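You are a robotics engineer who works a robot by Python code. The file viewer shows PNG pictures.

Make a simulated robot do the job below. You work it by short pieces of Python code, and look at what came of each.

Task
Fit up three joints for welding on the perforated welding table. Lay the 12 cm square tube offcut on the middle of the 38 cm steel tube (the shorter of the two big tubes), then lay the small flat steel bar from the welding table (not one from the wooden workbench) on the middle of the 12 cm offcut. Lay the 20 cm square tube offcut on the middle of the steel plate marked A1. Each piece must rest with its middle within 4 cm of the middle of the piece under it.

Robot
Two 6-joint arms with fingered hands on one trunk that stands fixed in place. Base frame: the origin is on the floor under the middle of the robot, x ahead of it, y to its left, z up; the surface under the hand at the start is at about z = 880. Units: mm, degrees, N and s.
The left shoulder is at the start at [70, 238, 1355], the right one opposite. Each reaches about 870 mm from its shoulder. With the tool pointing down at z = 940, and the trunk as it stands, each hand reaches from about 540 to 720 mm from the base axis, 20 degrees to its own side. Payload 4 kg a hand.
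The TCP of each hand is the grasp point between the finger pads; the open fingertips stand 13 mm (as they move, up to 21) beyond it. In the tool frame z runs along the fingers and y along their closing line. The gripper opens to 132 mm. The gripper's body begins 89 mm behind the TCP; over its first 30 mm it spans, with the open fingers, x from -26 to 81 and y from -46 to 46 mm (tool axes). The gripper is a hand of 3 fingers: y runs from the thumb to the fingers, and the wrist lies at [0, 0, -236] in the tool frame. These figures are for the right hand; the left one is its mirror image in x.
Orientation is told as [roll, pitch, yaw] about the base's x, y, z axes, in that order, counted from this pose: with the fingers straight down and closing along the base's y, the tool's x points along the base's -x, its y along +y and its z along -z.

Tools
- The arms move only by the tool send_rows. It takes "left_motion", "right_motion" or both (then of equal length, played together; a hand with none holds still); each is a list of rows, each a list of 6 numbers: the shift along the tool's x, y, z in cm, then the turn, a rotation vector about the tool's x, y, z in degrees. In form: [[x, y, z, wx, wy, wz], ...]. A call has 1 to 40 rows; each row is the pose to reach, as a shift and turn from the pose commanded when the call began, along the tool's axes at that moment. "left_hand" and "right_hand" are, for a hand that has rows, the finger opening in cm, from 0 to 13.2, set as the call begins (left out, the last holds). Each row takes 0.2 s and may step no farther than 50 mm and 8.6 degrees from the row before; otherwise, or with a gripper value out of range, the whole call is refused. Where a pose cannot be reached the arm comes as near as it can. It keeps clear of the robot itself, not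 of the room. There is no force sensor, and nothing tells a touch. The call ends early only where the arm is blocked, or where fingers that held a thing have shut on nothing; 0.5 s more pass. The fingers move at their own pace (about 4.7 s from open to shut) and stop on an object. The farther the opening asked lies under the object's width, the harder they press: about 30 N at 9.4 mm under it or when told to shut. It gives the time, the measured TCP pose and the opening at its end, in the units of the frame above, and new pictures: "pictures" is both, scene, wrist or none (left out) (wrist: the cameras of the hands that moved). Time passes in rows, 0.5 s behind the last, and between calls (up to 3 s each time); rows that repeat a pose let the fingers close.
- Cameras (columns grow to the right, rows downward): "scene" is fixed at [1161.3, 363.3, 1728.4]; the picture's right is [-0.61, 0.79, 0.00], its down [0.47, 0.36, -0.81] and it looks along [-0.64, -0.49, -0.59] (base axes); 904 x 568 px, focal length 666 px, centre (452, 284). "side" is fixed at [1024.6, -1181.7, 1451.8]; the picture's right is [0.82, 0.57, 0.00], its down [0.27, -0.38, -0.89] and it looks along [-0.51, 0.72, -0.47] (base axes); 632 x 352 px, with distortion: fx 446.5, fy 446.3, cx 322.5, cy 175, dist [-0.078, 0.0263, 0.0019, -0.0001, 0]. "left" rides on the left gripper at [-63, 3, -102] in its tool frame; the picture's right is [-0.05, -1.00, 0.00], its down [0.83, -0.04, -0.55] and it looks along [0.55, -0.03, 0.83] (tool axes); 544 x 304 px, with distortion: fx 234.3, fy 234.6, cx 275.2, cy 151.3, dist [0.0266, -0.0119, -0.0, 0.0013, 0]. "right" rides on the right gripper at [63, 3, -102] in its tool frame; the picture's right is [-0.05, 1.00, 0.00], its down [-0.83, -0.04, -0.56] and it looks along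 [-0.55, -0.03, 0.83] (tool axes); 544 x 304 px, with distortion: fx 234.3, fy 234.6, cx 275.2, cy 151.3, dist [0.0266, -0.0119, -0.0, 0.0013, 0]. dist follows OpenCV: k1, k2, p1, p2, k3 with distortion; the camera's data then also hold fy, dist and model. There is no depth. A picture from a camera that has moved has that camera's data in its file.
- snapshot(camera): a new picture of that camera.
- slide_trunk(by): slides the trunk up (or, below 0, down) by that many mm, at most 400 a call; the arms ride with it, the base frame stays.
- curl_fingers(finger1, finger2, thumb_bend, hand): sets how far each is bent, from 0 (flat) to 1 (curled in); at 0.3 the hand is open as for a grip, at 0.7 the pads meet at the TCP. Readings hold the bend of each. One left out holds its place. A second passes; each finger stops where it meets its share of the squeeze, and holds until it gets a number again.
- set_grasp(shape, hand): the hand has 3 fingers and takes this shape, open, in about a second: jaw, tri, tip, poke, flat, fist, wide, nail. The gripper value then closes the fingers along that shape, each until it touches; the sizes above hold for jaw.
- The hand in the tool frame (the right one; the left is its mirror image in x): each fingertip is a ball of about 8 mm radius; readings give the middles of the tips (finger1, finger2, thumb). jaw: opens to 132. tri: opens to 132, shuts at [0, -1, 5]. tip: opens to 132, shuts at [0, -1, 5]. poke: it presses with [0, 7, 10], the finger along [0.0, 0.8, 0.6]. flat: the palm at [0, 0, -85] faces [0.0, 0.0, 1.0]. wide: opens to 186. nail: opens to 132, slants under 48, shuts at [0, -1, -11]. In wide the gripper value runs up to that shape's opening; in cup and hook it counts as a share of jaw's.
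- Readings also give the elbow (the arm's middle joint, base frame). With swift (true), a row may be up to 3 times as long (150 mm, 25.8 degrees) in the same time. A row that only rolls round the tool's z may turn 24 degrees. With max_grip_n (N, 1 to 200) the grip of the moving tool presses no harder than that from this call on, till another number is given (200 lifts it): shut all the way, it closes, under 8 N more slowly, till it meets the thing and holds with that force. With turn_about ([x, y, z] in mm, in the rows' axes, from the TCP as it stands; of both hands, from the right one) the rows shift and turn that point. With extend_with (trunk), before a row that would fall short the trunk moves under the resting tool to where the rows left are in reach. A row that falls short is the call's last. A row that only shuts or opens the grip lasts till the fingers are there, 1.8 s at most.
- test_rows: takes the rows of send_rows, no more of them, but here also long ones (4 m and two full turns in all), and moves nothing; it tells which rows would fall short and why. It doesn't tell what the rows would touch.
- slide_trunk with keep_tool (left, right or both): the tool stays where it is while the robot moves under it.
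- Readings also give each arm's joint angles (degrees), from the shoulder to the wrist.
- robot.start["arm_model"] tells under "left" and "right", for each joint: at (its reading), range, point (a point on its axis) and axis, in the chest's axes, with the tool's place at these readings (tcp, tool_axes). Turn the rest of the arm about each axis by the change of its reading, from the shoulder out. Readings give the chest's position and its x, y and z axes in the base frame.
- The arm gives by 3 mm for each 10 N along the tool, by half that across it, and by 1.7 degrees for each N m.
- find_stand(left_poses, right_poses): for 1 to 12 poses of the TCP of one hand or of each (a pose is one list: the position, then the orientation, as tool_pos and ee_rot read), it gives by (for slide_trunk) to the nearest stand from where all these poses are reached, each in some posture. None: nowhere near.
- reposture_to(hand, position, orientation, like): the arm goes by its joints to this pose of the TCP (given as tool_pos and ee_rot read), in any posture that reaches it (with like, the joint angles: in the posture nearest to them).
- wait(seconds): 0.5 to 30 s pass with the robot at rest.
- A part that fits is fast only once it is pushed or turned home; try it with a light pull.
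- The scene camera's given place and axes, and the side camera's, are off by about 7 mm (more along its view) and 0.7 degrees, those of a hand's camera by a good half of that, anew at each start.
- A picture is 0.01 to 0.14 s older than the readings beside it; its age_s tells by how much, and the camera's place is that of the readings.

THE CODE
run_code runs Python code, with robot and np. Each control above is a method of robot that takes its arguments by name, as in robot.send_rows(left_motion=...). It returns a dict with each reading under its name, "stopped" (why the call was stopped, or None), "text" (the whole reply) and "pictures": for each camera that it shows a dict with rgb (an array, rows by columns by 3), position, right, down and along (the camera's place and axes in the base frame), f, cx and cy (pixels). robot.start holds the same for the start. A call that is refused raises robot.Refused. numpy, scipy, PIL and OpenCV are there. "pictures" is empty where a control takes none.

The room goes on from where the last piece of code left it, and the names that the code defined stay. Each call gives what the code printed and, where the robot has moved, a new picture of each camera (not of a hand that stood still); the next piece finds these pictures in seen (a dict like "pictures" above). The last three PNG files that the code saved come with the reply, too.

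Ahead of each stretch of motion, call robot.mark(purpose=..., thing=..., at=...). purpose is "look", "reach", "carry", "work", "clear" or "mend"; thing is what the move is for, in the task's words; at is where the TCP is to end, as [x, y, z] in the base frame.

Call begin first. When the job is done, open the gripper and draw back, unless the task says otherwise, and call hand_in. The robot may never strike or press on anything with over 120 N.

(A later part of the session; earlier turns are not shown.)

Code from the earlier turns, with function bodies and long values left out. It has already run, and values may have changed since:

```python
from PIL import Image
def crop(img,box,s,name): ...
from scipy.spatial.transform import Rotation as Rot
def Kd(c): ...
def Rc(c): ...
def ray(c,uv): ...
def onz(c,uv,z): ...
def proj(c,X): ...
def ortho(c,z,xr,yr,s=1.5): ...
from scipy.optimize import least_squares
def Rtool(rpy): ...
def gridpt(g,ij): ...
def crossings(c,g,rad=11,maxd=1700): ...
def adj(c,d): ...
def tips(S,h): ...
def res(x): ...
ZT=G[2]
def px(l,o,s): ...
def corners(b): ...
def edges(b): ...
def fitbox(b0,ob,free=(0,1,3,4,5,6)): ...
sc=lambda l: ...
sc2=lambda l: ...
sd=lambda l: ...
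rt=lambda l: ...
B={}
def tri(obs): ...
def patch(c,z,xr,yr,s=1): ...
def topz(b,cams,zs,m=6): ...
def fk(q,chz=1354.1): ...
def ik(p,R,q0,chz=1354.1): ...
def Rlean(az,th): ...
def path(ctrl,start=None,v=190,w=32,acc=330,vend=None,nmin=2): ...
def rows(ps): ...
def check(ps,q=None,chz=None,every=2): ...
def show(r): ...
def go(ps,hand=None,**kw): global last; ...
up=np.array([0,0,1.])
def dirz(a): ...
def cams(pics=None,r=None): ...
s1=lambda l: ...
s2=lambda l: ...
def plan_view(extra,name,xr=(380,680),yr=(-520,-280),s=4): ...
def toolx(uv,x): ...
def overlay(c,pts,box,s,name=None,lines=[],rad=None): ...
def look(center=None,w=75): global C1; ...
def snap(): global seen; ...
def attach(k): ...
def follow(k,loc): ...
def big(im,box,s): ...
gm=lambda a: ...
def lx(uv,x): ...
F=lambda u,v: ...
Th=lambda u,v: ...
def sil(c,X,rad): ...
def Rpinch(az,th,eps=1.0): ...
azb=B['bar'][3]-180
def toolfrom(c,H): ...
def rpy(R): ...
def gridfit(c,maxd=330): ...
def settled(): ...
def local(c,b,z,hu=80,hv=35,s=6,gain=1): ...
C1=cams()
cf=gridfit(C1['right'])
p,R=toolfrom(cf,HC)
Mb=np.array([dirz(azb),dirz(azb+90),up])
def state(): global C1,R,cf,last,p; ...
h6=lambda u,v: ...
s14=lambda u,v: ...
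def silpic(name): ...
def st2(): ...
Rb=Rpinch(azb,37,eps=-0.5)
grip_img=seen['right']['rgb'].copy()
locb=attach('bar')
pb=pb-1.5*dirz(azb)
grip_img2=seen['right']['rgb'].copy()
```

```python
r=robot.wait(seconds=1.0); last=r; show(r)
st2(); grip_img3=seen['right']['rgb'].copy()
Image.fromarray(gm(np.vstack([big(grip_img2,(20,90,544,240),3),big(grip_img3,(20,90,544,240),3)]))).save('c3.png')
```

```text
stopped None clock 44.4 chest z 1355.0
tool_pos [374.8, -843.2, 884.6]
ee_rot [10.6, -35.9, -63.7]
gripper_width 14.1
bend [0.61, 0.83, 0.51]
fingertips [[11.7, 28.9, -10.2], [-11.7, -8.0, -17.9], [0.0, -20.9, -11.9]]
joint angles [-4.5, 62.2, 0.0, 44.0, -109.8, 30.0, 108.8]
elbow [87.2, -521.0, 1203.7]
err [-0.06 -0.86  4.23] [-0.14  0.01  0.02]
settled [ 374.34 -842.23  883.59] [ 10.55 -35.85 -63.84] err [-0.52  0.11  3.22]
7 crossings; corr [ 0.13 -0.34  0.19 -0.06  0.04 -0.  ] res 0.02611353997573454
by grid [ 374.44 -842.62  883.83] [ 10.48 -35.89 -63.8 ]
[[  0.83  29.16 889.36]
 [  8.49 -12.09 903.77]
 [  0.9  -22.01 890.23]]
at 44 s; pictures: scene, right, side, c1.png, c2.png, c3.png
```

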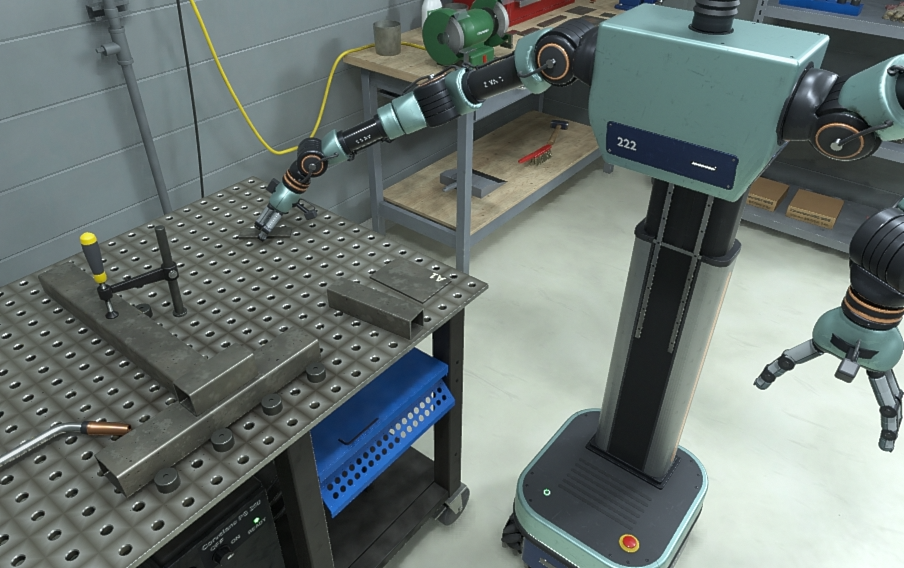

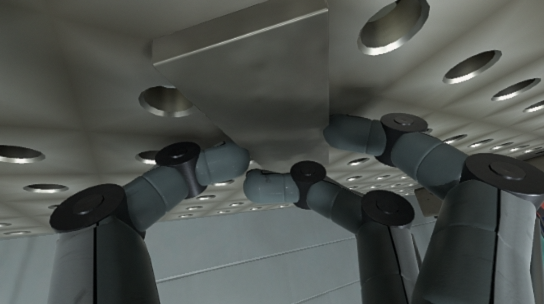

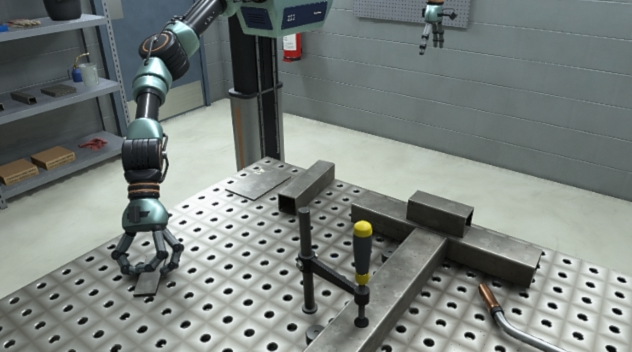

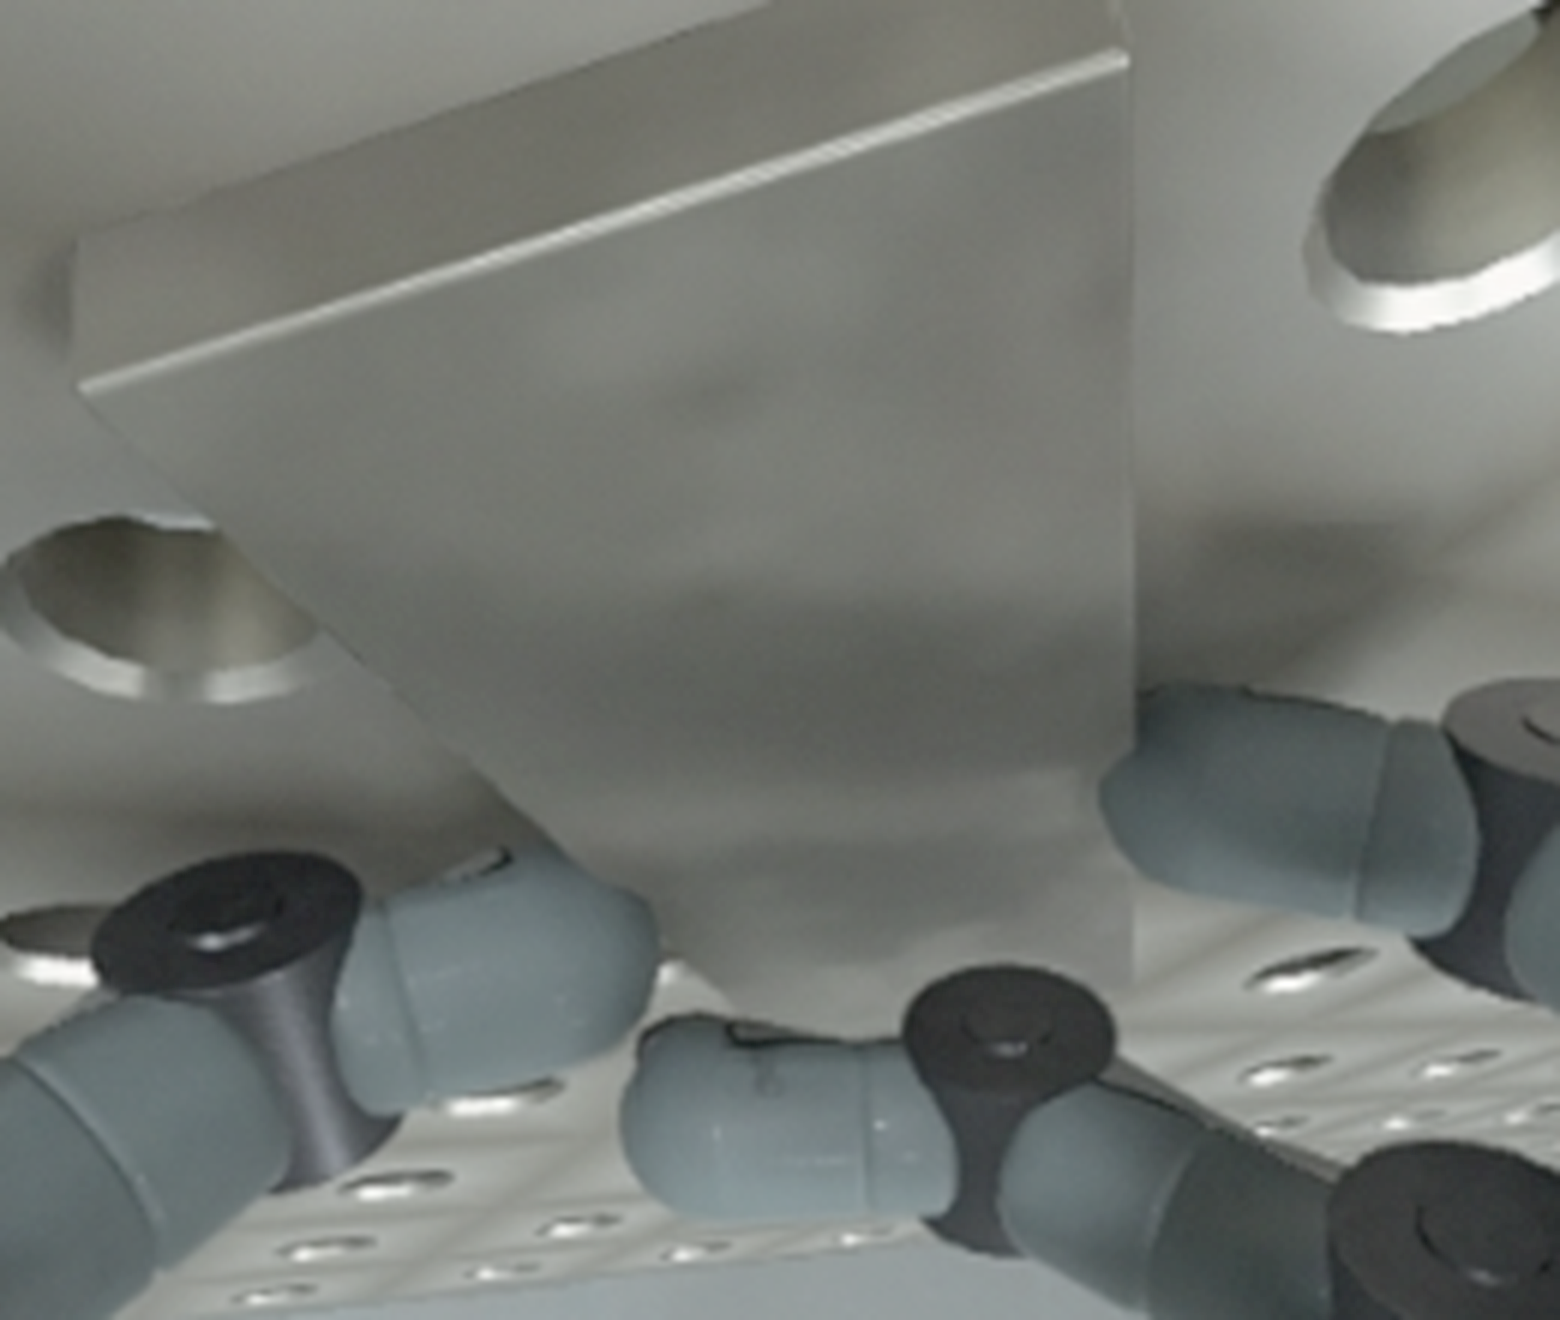

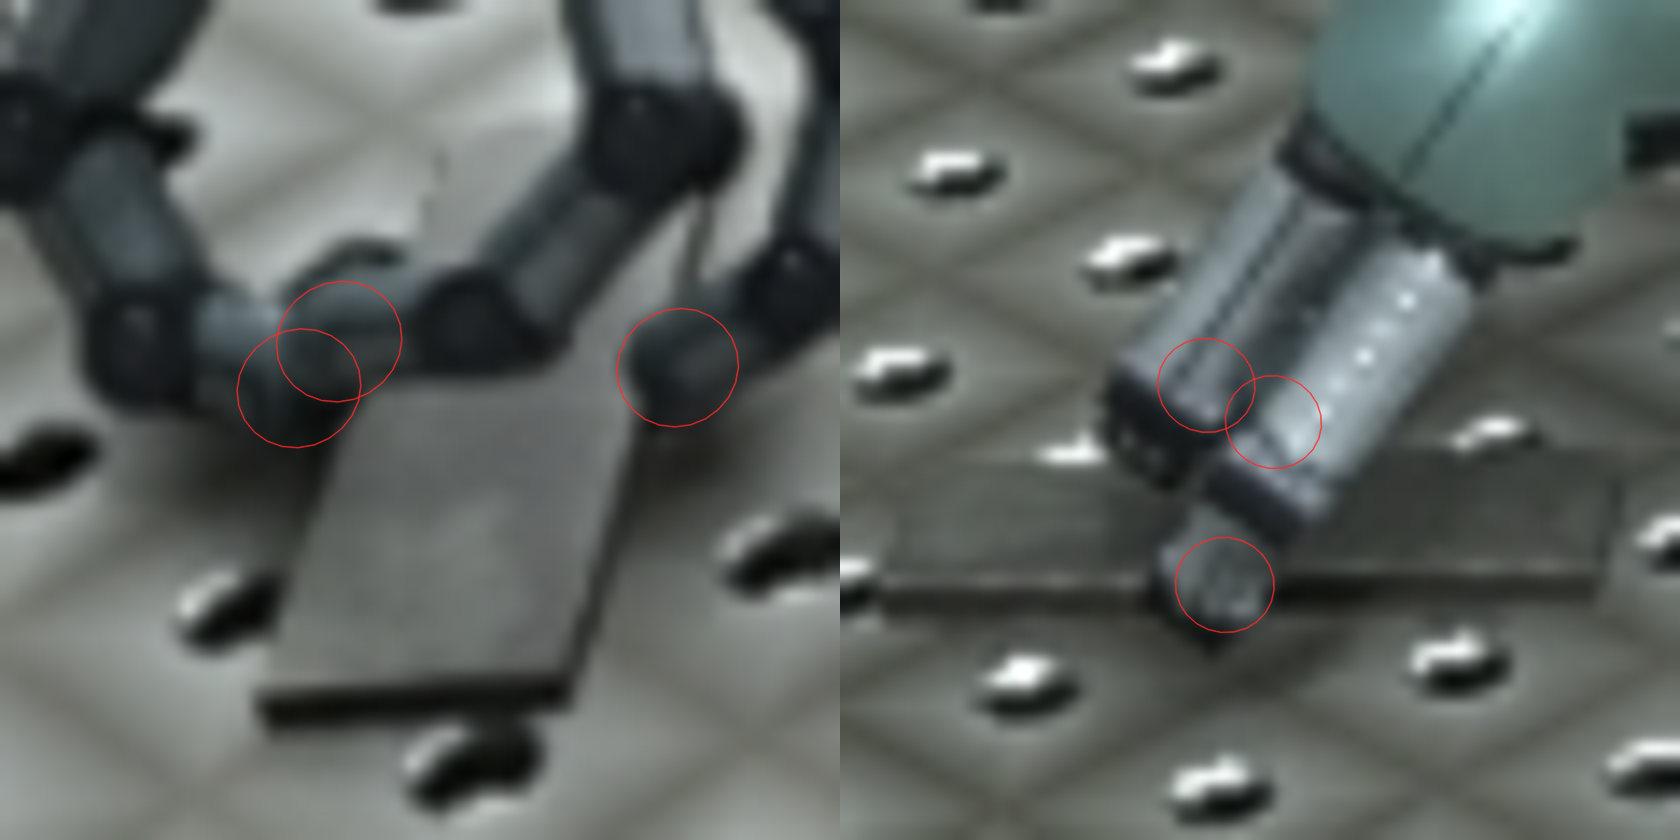

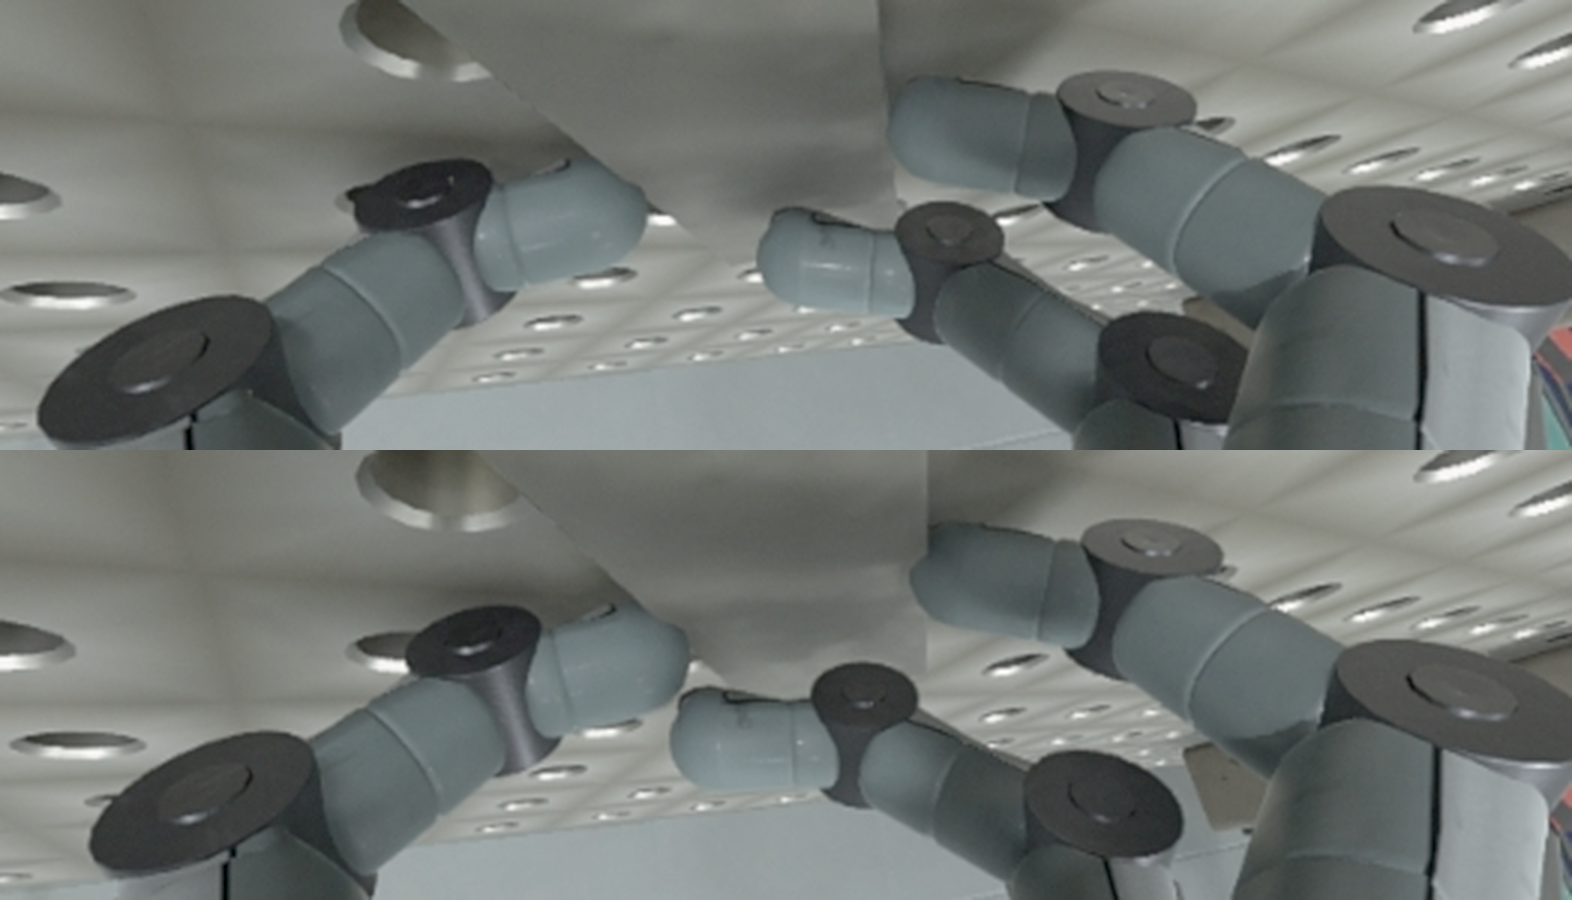

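```python
e=onz(cf,np.r_[h6(80,391),h6(1130,62)],888.5); e=(e-np.r_[B['bar'][:2],0])@Mb.T; print(e)
B['bar'][:2]+=e[:,1].mean()*dirz(azb+90)[:2]+(e[:,0].mean()+59.3)*dirz(azb)[:2]
locb=attach('bar'); Rgrip=R.copy(); pgrip=p.copy()
robot.mark(purpose="carry",thing="small flat steel bar",at=(pb+9*up).round(1).tolist())
r=go([(pb+z*up,Rb) for z in(2.5,5,7.5,9)])
st2(); follow('bar',locb); lift_img=seen['right']['rgb'].copy()
overlay(cf,[],(0,0,544,304),3,'c3.png',edges(locb@R.T+p));
```

```text
[[-59.27 -14.27 888.5 ]
 [-59.17  24.89 888.5 ]]
stopped None clock 45.6 chest z 1354.2
tool_pos [375.1, -840.6, 888.1]
ee_rot [10.5, -35.8, -63.9]
gripper_width 13.3
bend [0.61, 0.81, 0.51]
fingertips [[12.3, 28.6, -9.4], [-12.3, -4.0, -15.5], [0.0, -21.0, -11.0]]
joint angles [-7.7, 63.7, 0.0, 47.0, -109.9, 29.6, 112.6]
elbow [79.7, -523.9, 1208.8]
err [ 0.24  1.74 -1.27] [-0.08  0.13 -0.24]
settled [ 375.76 -838.55  887.29] [ 10.57 -35.63 -63.92] err [ 0.9   3.79 -2.08]
7 crossings; corr [-1.2  -2.28 -0.19 -0.12  0.06 -0.12] res 0.09278524790955167
by grid [ 374.33 -841.05  887.22] [ 10.44 -35.71 -63.96]
[[ -0.42  24.71 891.75]
 [  9.76 -12.61 906.18]
 [  0.05 -26.4  892.91]]
bar [ 371.77 -828.09  884.11  131.53  119.7    39.5     7.8 ]
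at 46 s; pictures: scene, right, side, c1.png, c2.png, c3.png
```

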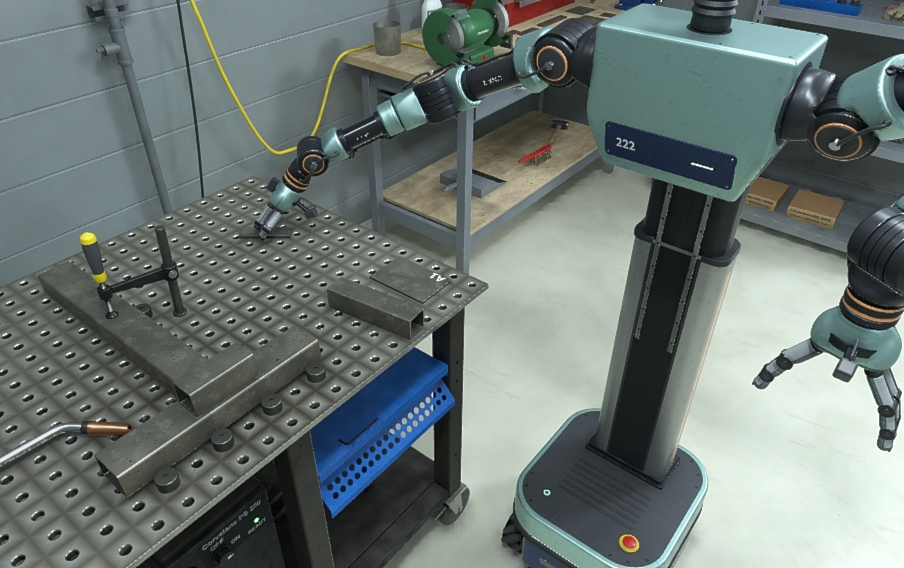

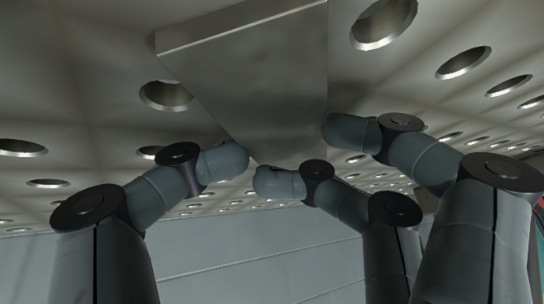

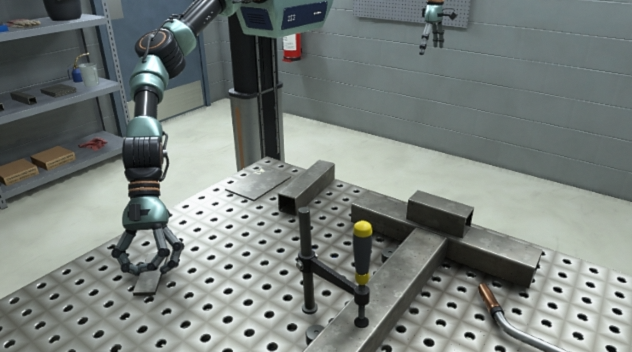

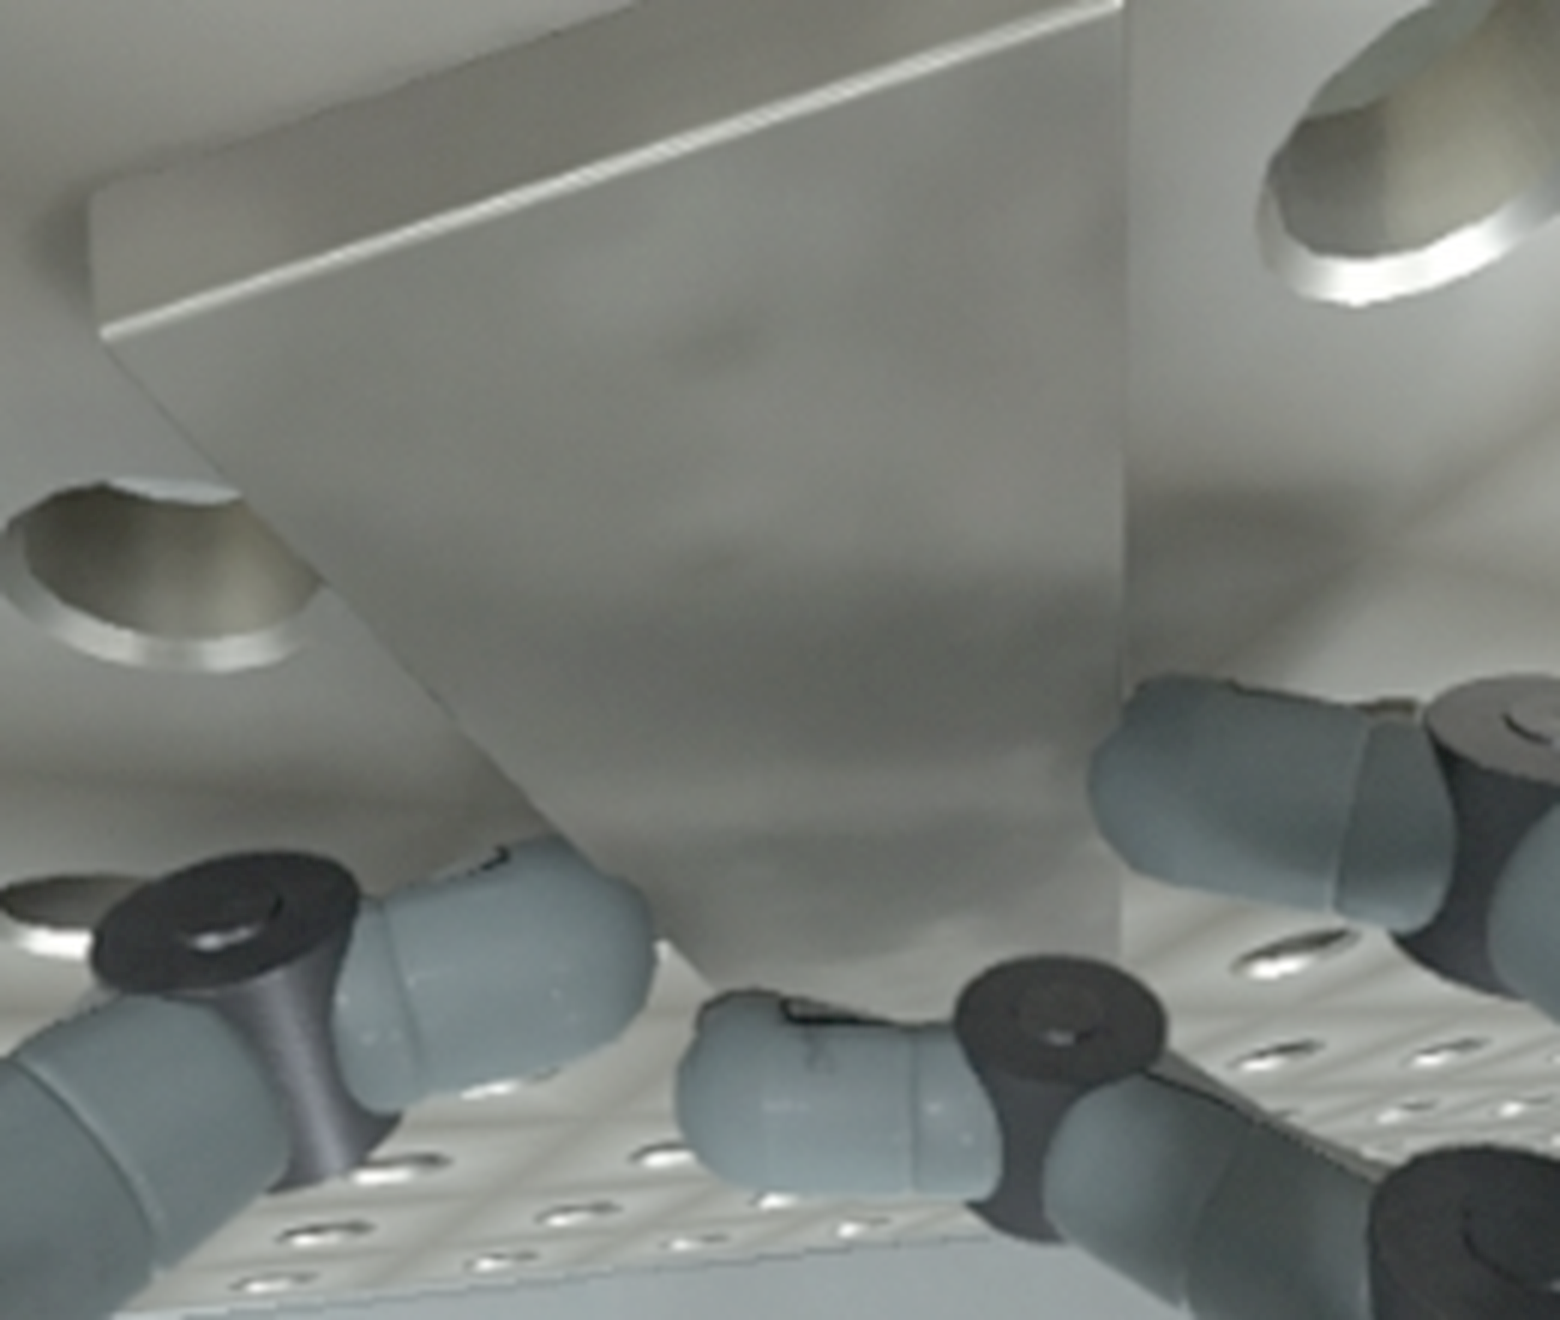

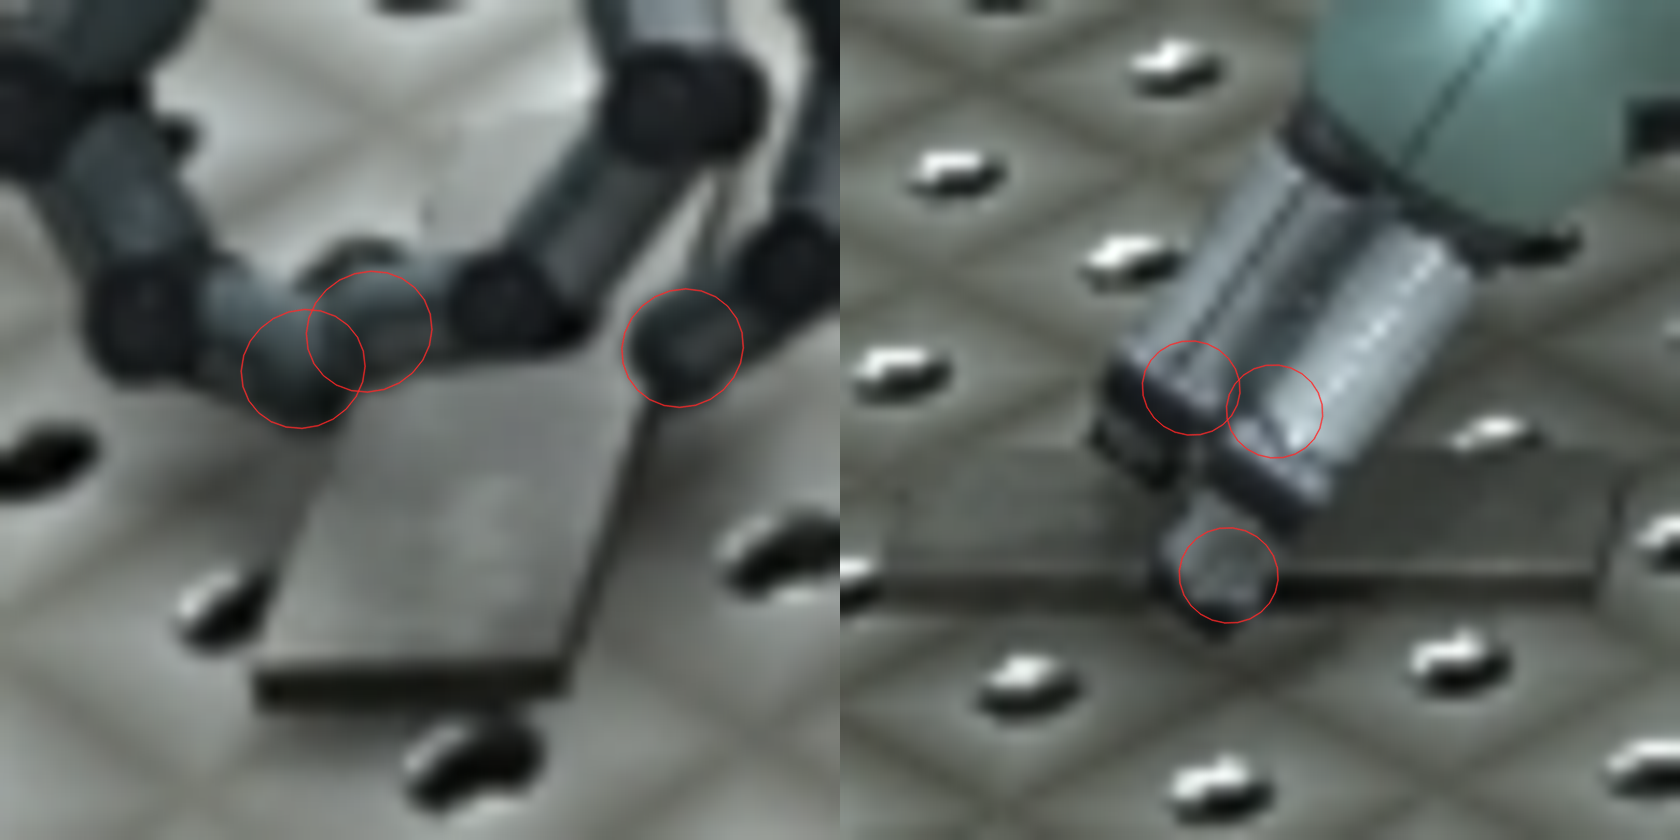

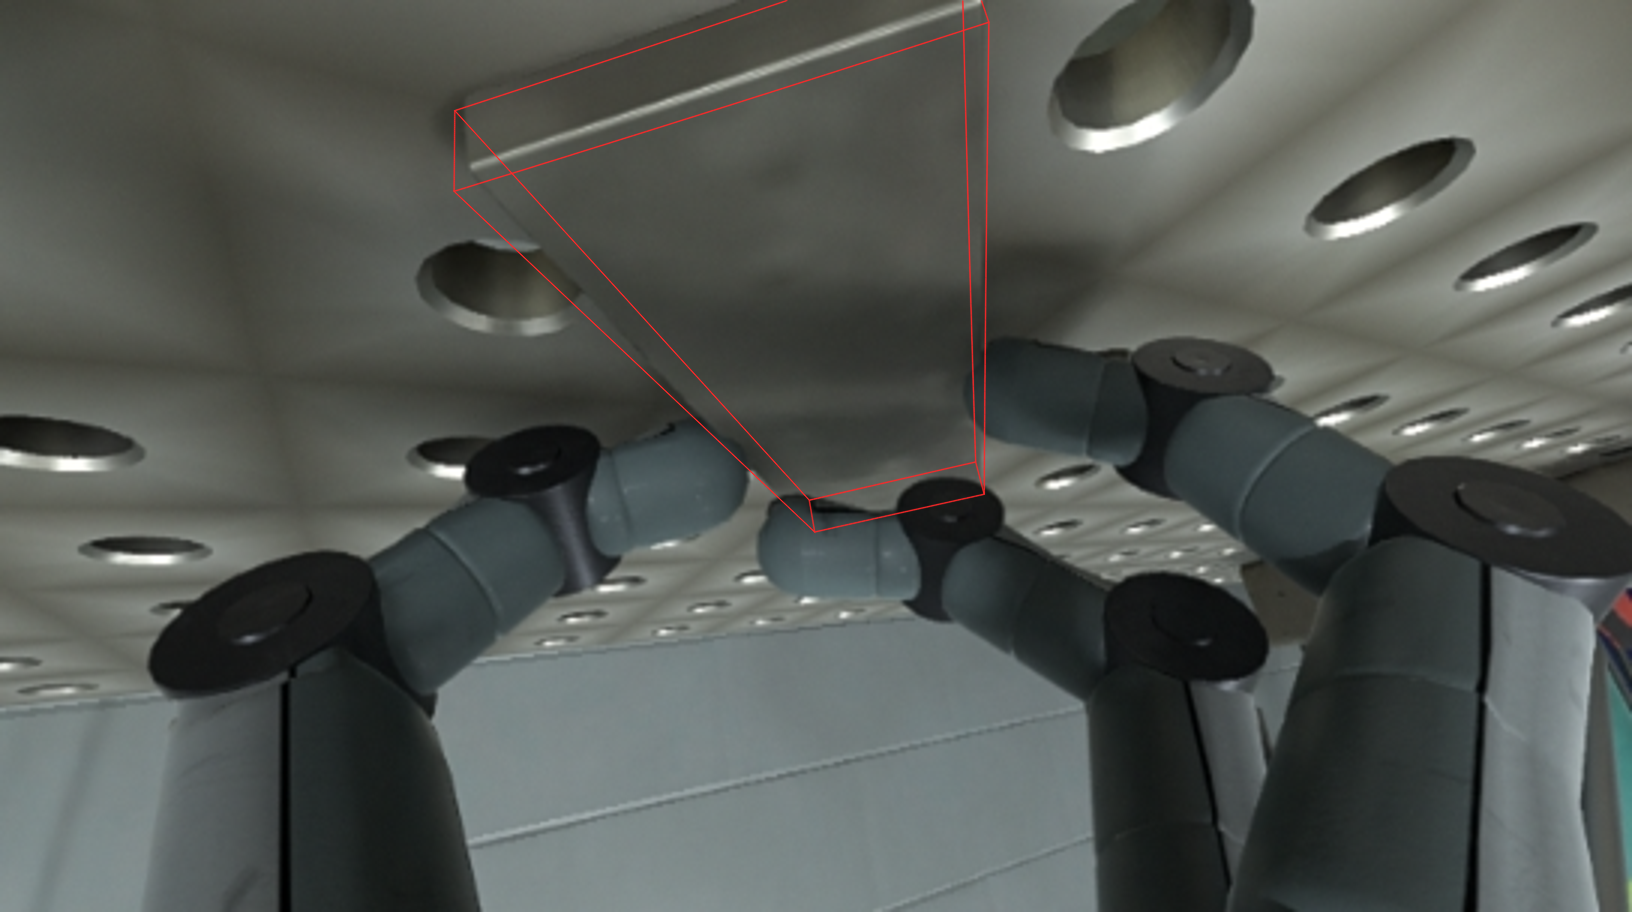

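```python
r=go([(pb+z*up,Rb) for z in(11,13,15,16)])
st2(); follow('bar',locb); lift_img2=seen['right']['rgb'].copy()
overlay(cf,[],(0,0,544,304),3,'c3.png',edges(locb@R.T+p));
```

```text
stopped None clock 46.8 chest z 1354.2
tool_pos [375.8, -842.2, 895.1]
ee_rot [10.6, -35.7, -64.0]
gripper_width 15.1
bend [0.6, 0.84, 0.53]
fingertips [[12.6, 29.5, -7.9], [-11.8, -8.9, -17.8], [-0.7, -19.3, -10.5]]
joint angles [-9.7, 65.2, 0.0, 48.7, -109.1, 29.6, 114.3]
elbow [76.9, -530.1, 1219.7]
err [ 0.94  0.14 -1.27] [ 0.04  0.1  -0.28]
settled [ 374.74 -839.47  894.81] [ 10.53 -35.76 -63.92] err [-0.12  2.87 -1.56]
10 crossings; corr [-0.17 -2.36  0.19 -0.03  0.07 -0.06] res 0.1463837386489999
by grid [ 374.43 -841.91  894.98] [ 10.44 -35.76 -63.93]
[[  2.32  24.16 898.26]
 [  9.12 -18.84 914.78]
 [  3.13 -26.41 900.93]]
bar [ 371.86 -828.96  891.87  131.56  119.7    39.5     7.8 ]
at 47 s; pictures: scene, right, side, c1.png, c2.png, c3.png
```

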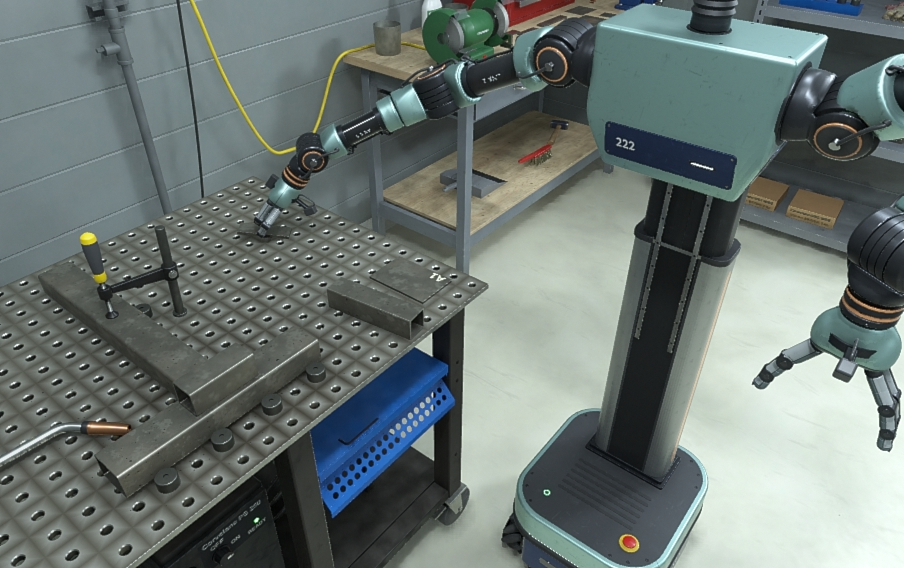

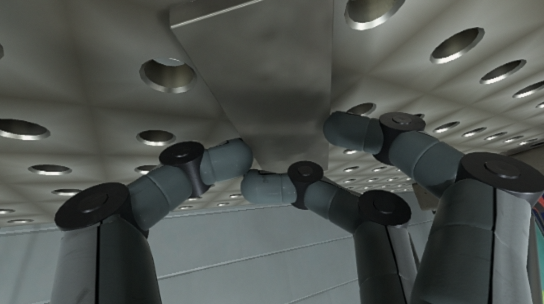

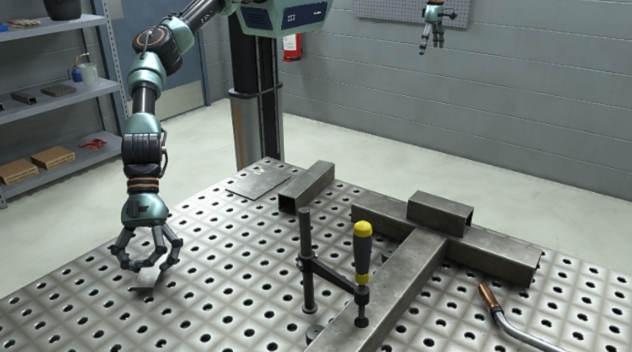

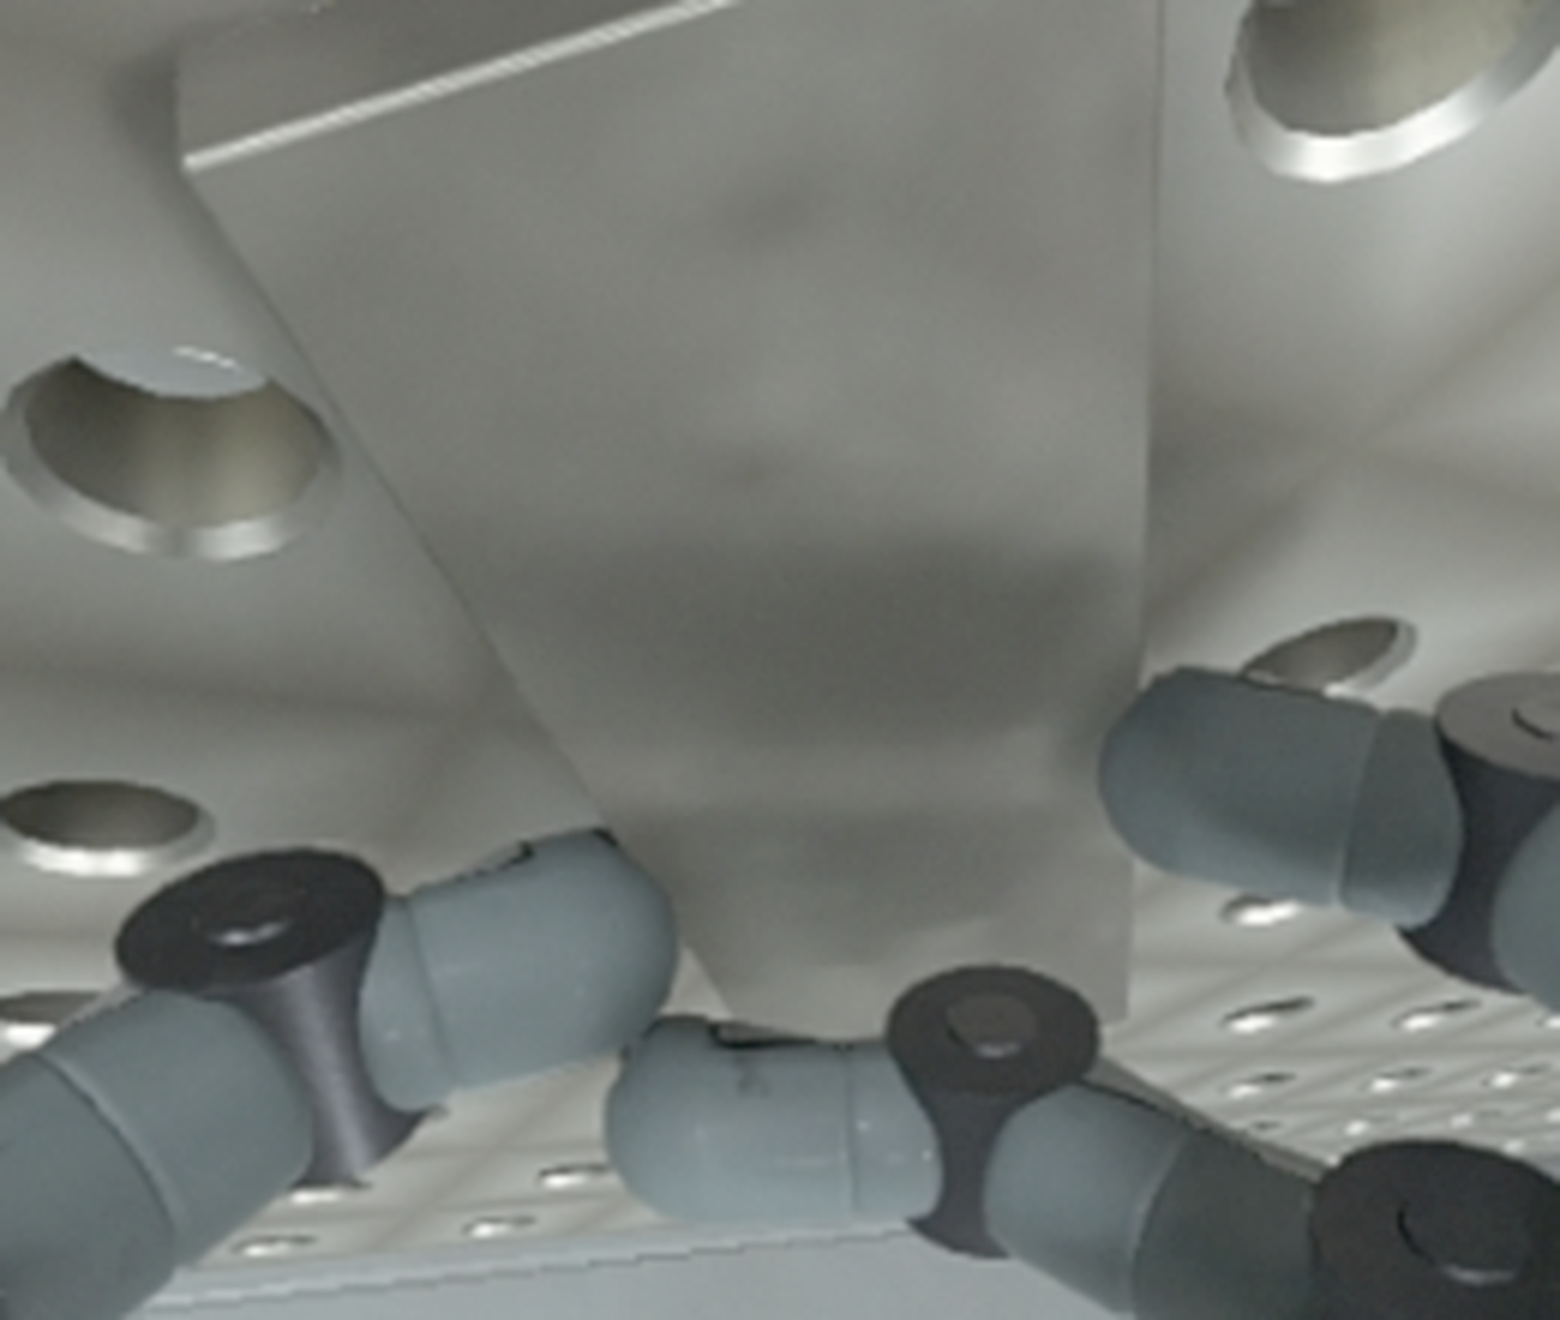

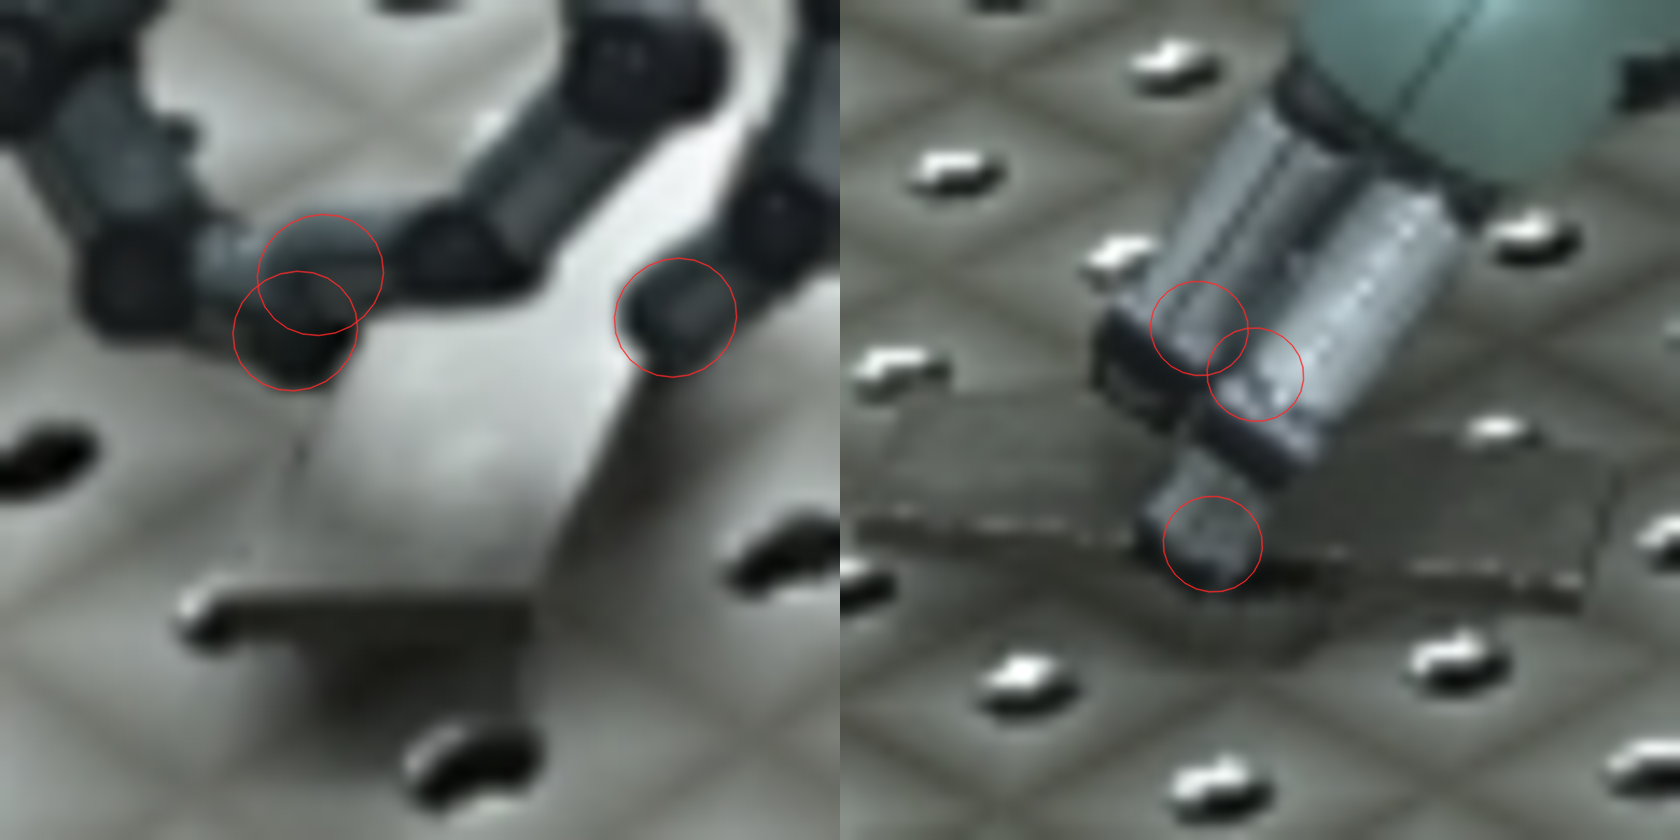

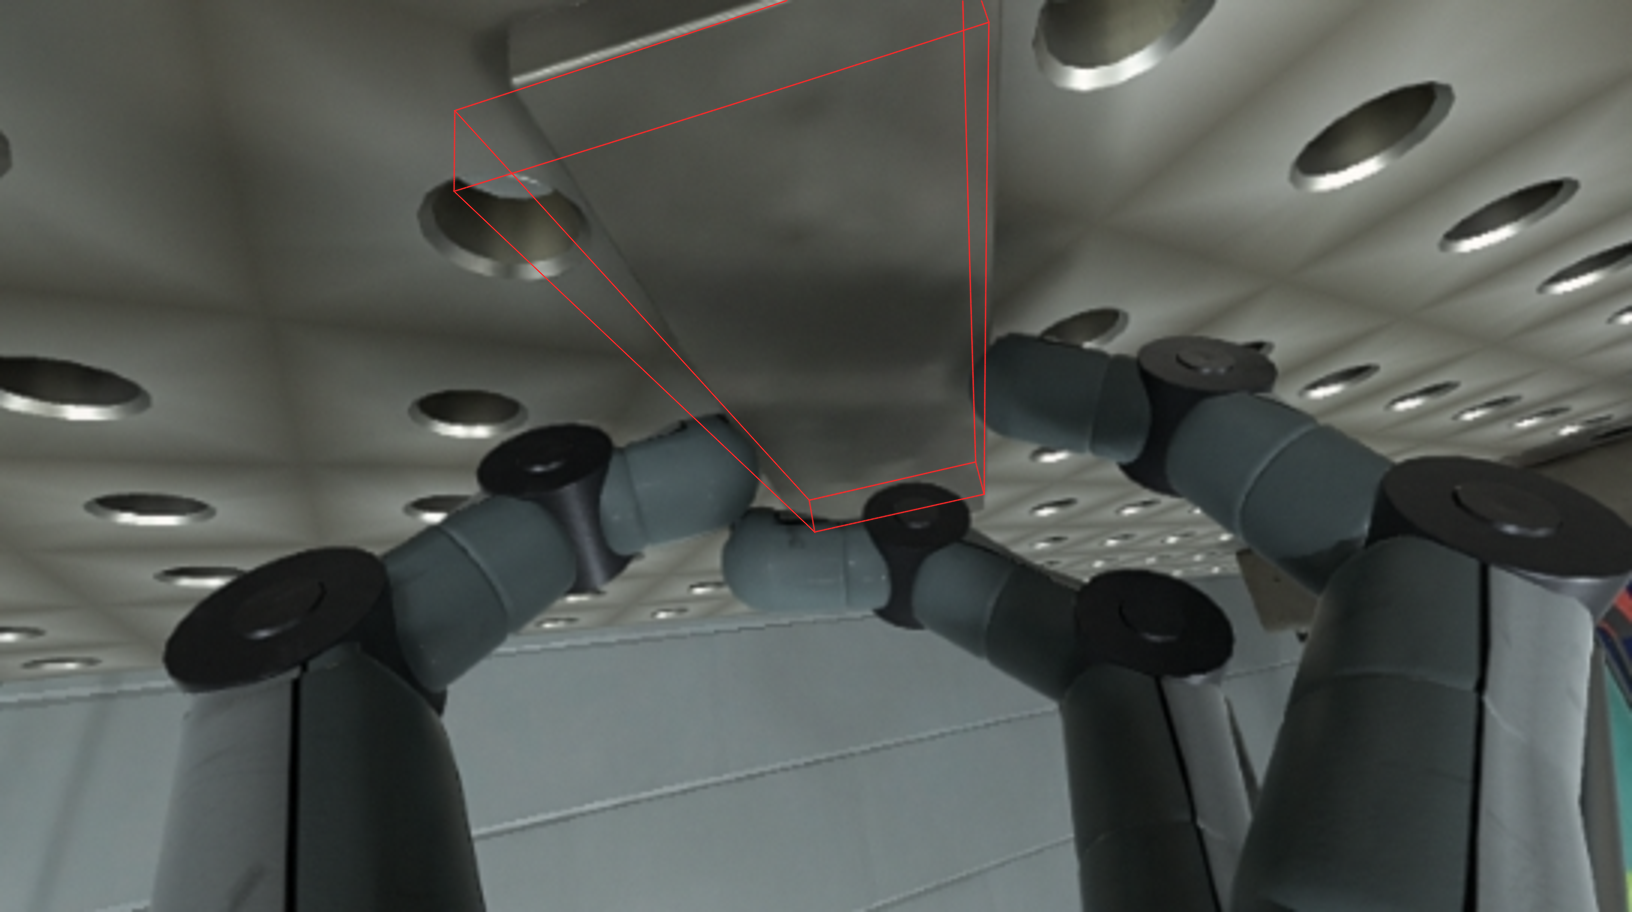

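```python
def barpose(x):
    Rw=Mb.T@Rot.from_rotvec(np.radians(x[3:6])).as_matrix(); return np.array([371.8,-829,0])+Mb.T@x[:3],Rw
def barpt(x,l):
    o,Rw=barpose(x); return o+np.array(l,float)@Rw.T   # local: u far, v finger side, w up; origin top middle
def fitbar(pts,lines,x0):
    def rs(x):
        o=[]
        for c,l,uv,w in pts: o+=list(w*(proj(c,barpt(x,l))-uv).ravel())
        for c,a,b,uv,w in lines:
            q=proj(c,barpt(x,[a,b])); d=q[1]-q[0]; d/=np.linalg.norm(d); e=uv[0]-q[0]; o.append(w*(d[0]*e[1]-d[1]*e[0]))
        return o
    s=least_squares(rs,x0,loss='soft_l1'); print('res',np.round(s.fun,1)); return s.x
hl,hw=59.6,19.6; c14=lambda u,v:px([(u-840,v)],(236,195),14); sd14=lambda u,v:px([(u,v)],(115,245),14)
x=fitbar([(cf,(-hl,-hw,0),h6(187,168),1),(cf,(hl,hw,0),h6(1128,1018),1),(C1['side'],(hl,hw,0),sd14(530,592),3),(C1['scene'],(-hl,hw,0),c14(1582,582),2)],
 [(cf,(-hl,-hw,0),(-hl,hw,0),h6(725,5),1),(cf,(-hl,hw,0),(hl,hw,0),h6(1165,0),1),(cf,(-hl,hw,0),(hl,hw,0),h6(1143,650),1),(cf,(-hl,-hw,0),(hl,-hw,0),h6(600,812),1),(cf,(-hl,-hw,0),(hl,-hw,0),h6(722,1003),1),
  (C1['side'],(hl,hw,0),(hl,-hw,0),sd14(280,597),3),(C1['scene'],(-hl,hw,0),(hl,hw,0),c14(900,517),3)],np.array([0,0,896,0,-7,0.]))
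print(x); o,Rw=barpose(x); print('tips in bar frame',(tips(last,'right')-o)@Rw); print(barpt(x,[(-hl,-hw,-7.8),(-hl,hw,-7.8),(hl,0,-7.8)]))
Image.fromarray(gm(np.vstack([big(i,(180,90,400,200),7) for i in(grip_img3,lift_img2)]))).save('c1.png')
```

```text
res [-0.1  0.3 -0.4  0.2  0.2  0.1 -1.1 -0.4  0.3  0.2 -0.5  0.3  0.6 -0.2 -0.3]
[  1.24   1.72 896.31  -1.75  -6.58  -2.74]
tips in bar frame [[ -0.45  22.96   2.66]
 [ 10.17 -20.09  16.86]
 [  2.98 -27.56   3.55]]
[[ 321.7  -796.01  882.23]
 [ 352.18 -771.37  881.15]
 [ 411.66 -875.54  895.43]]
at 47 s; pictures: c1.png
```

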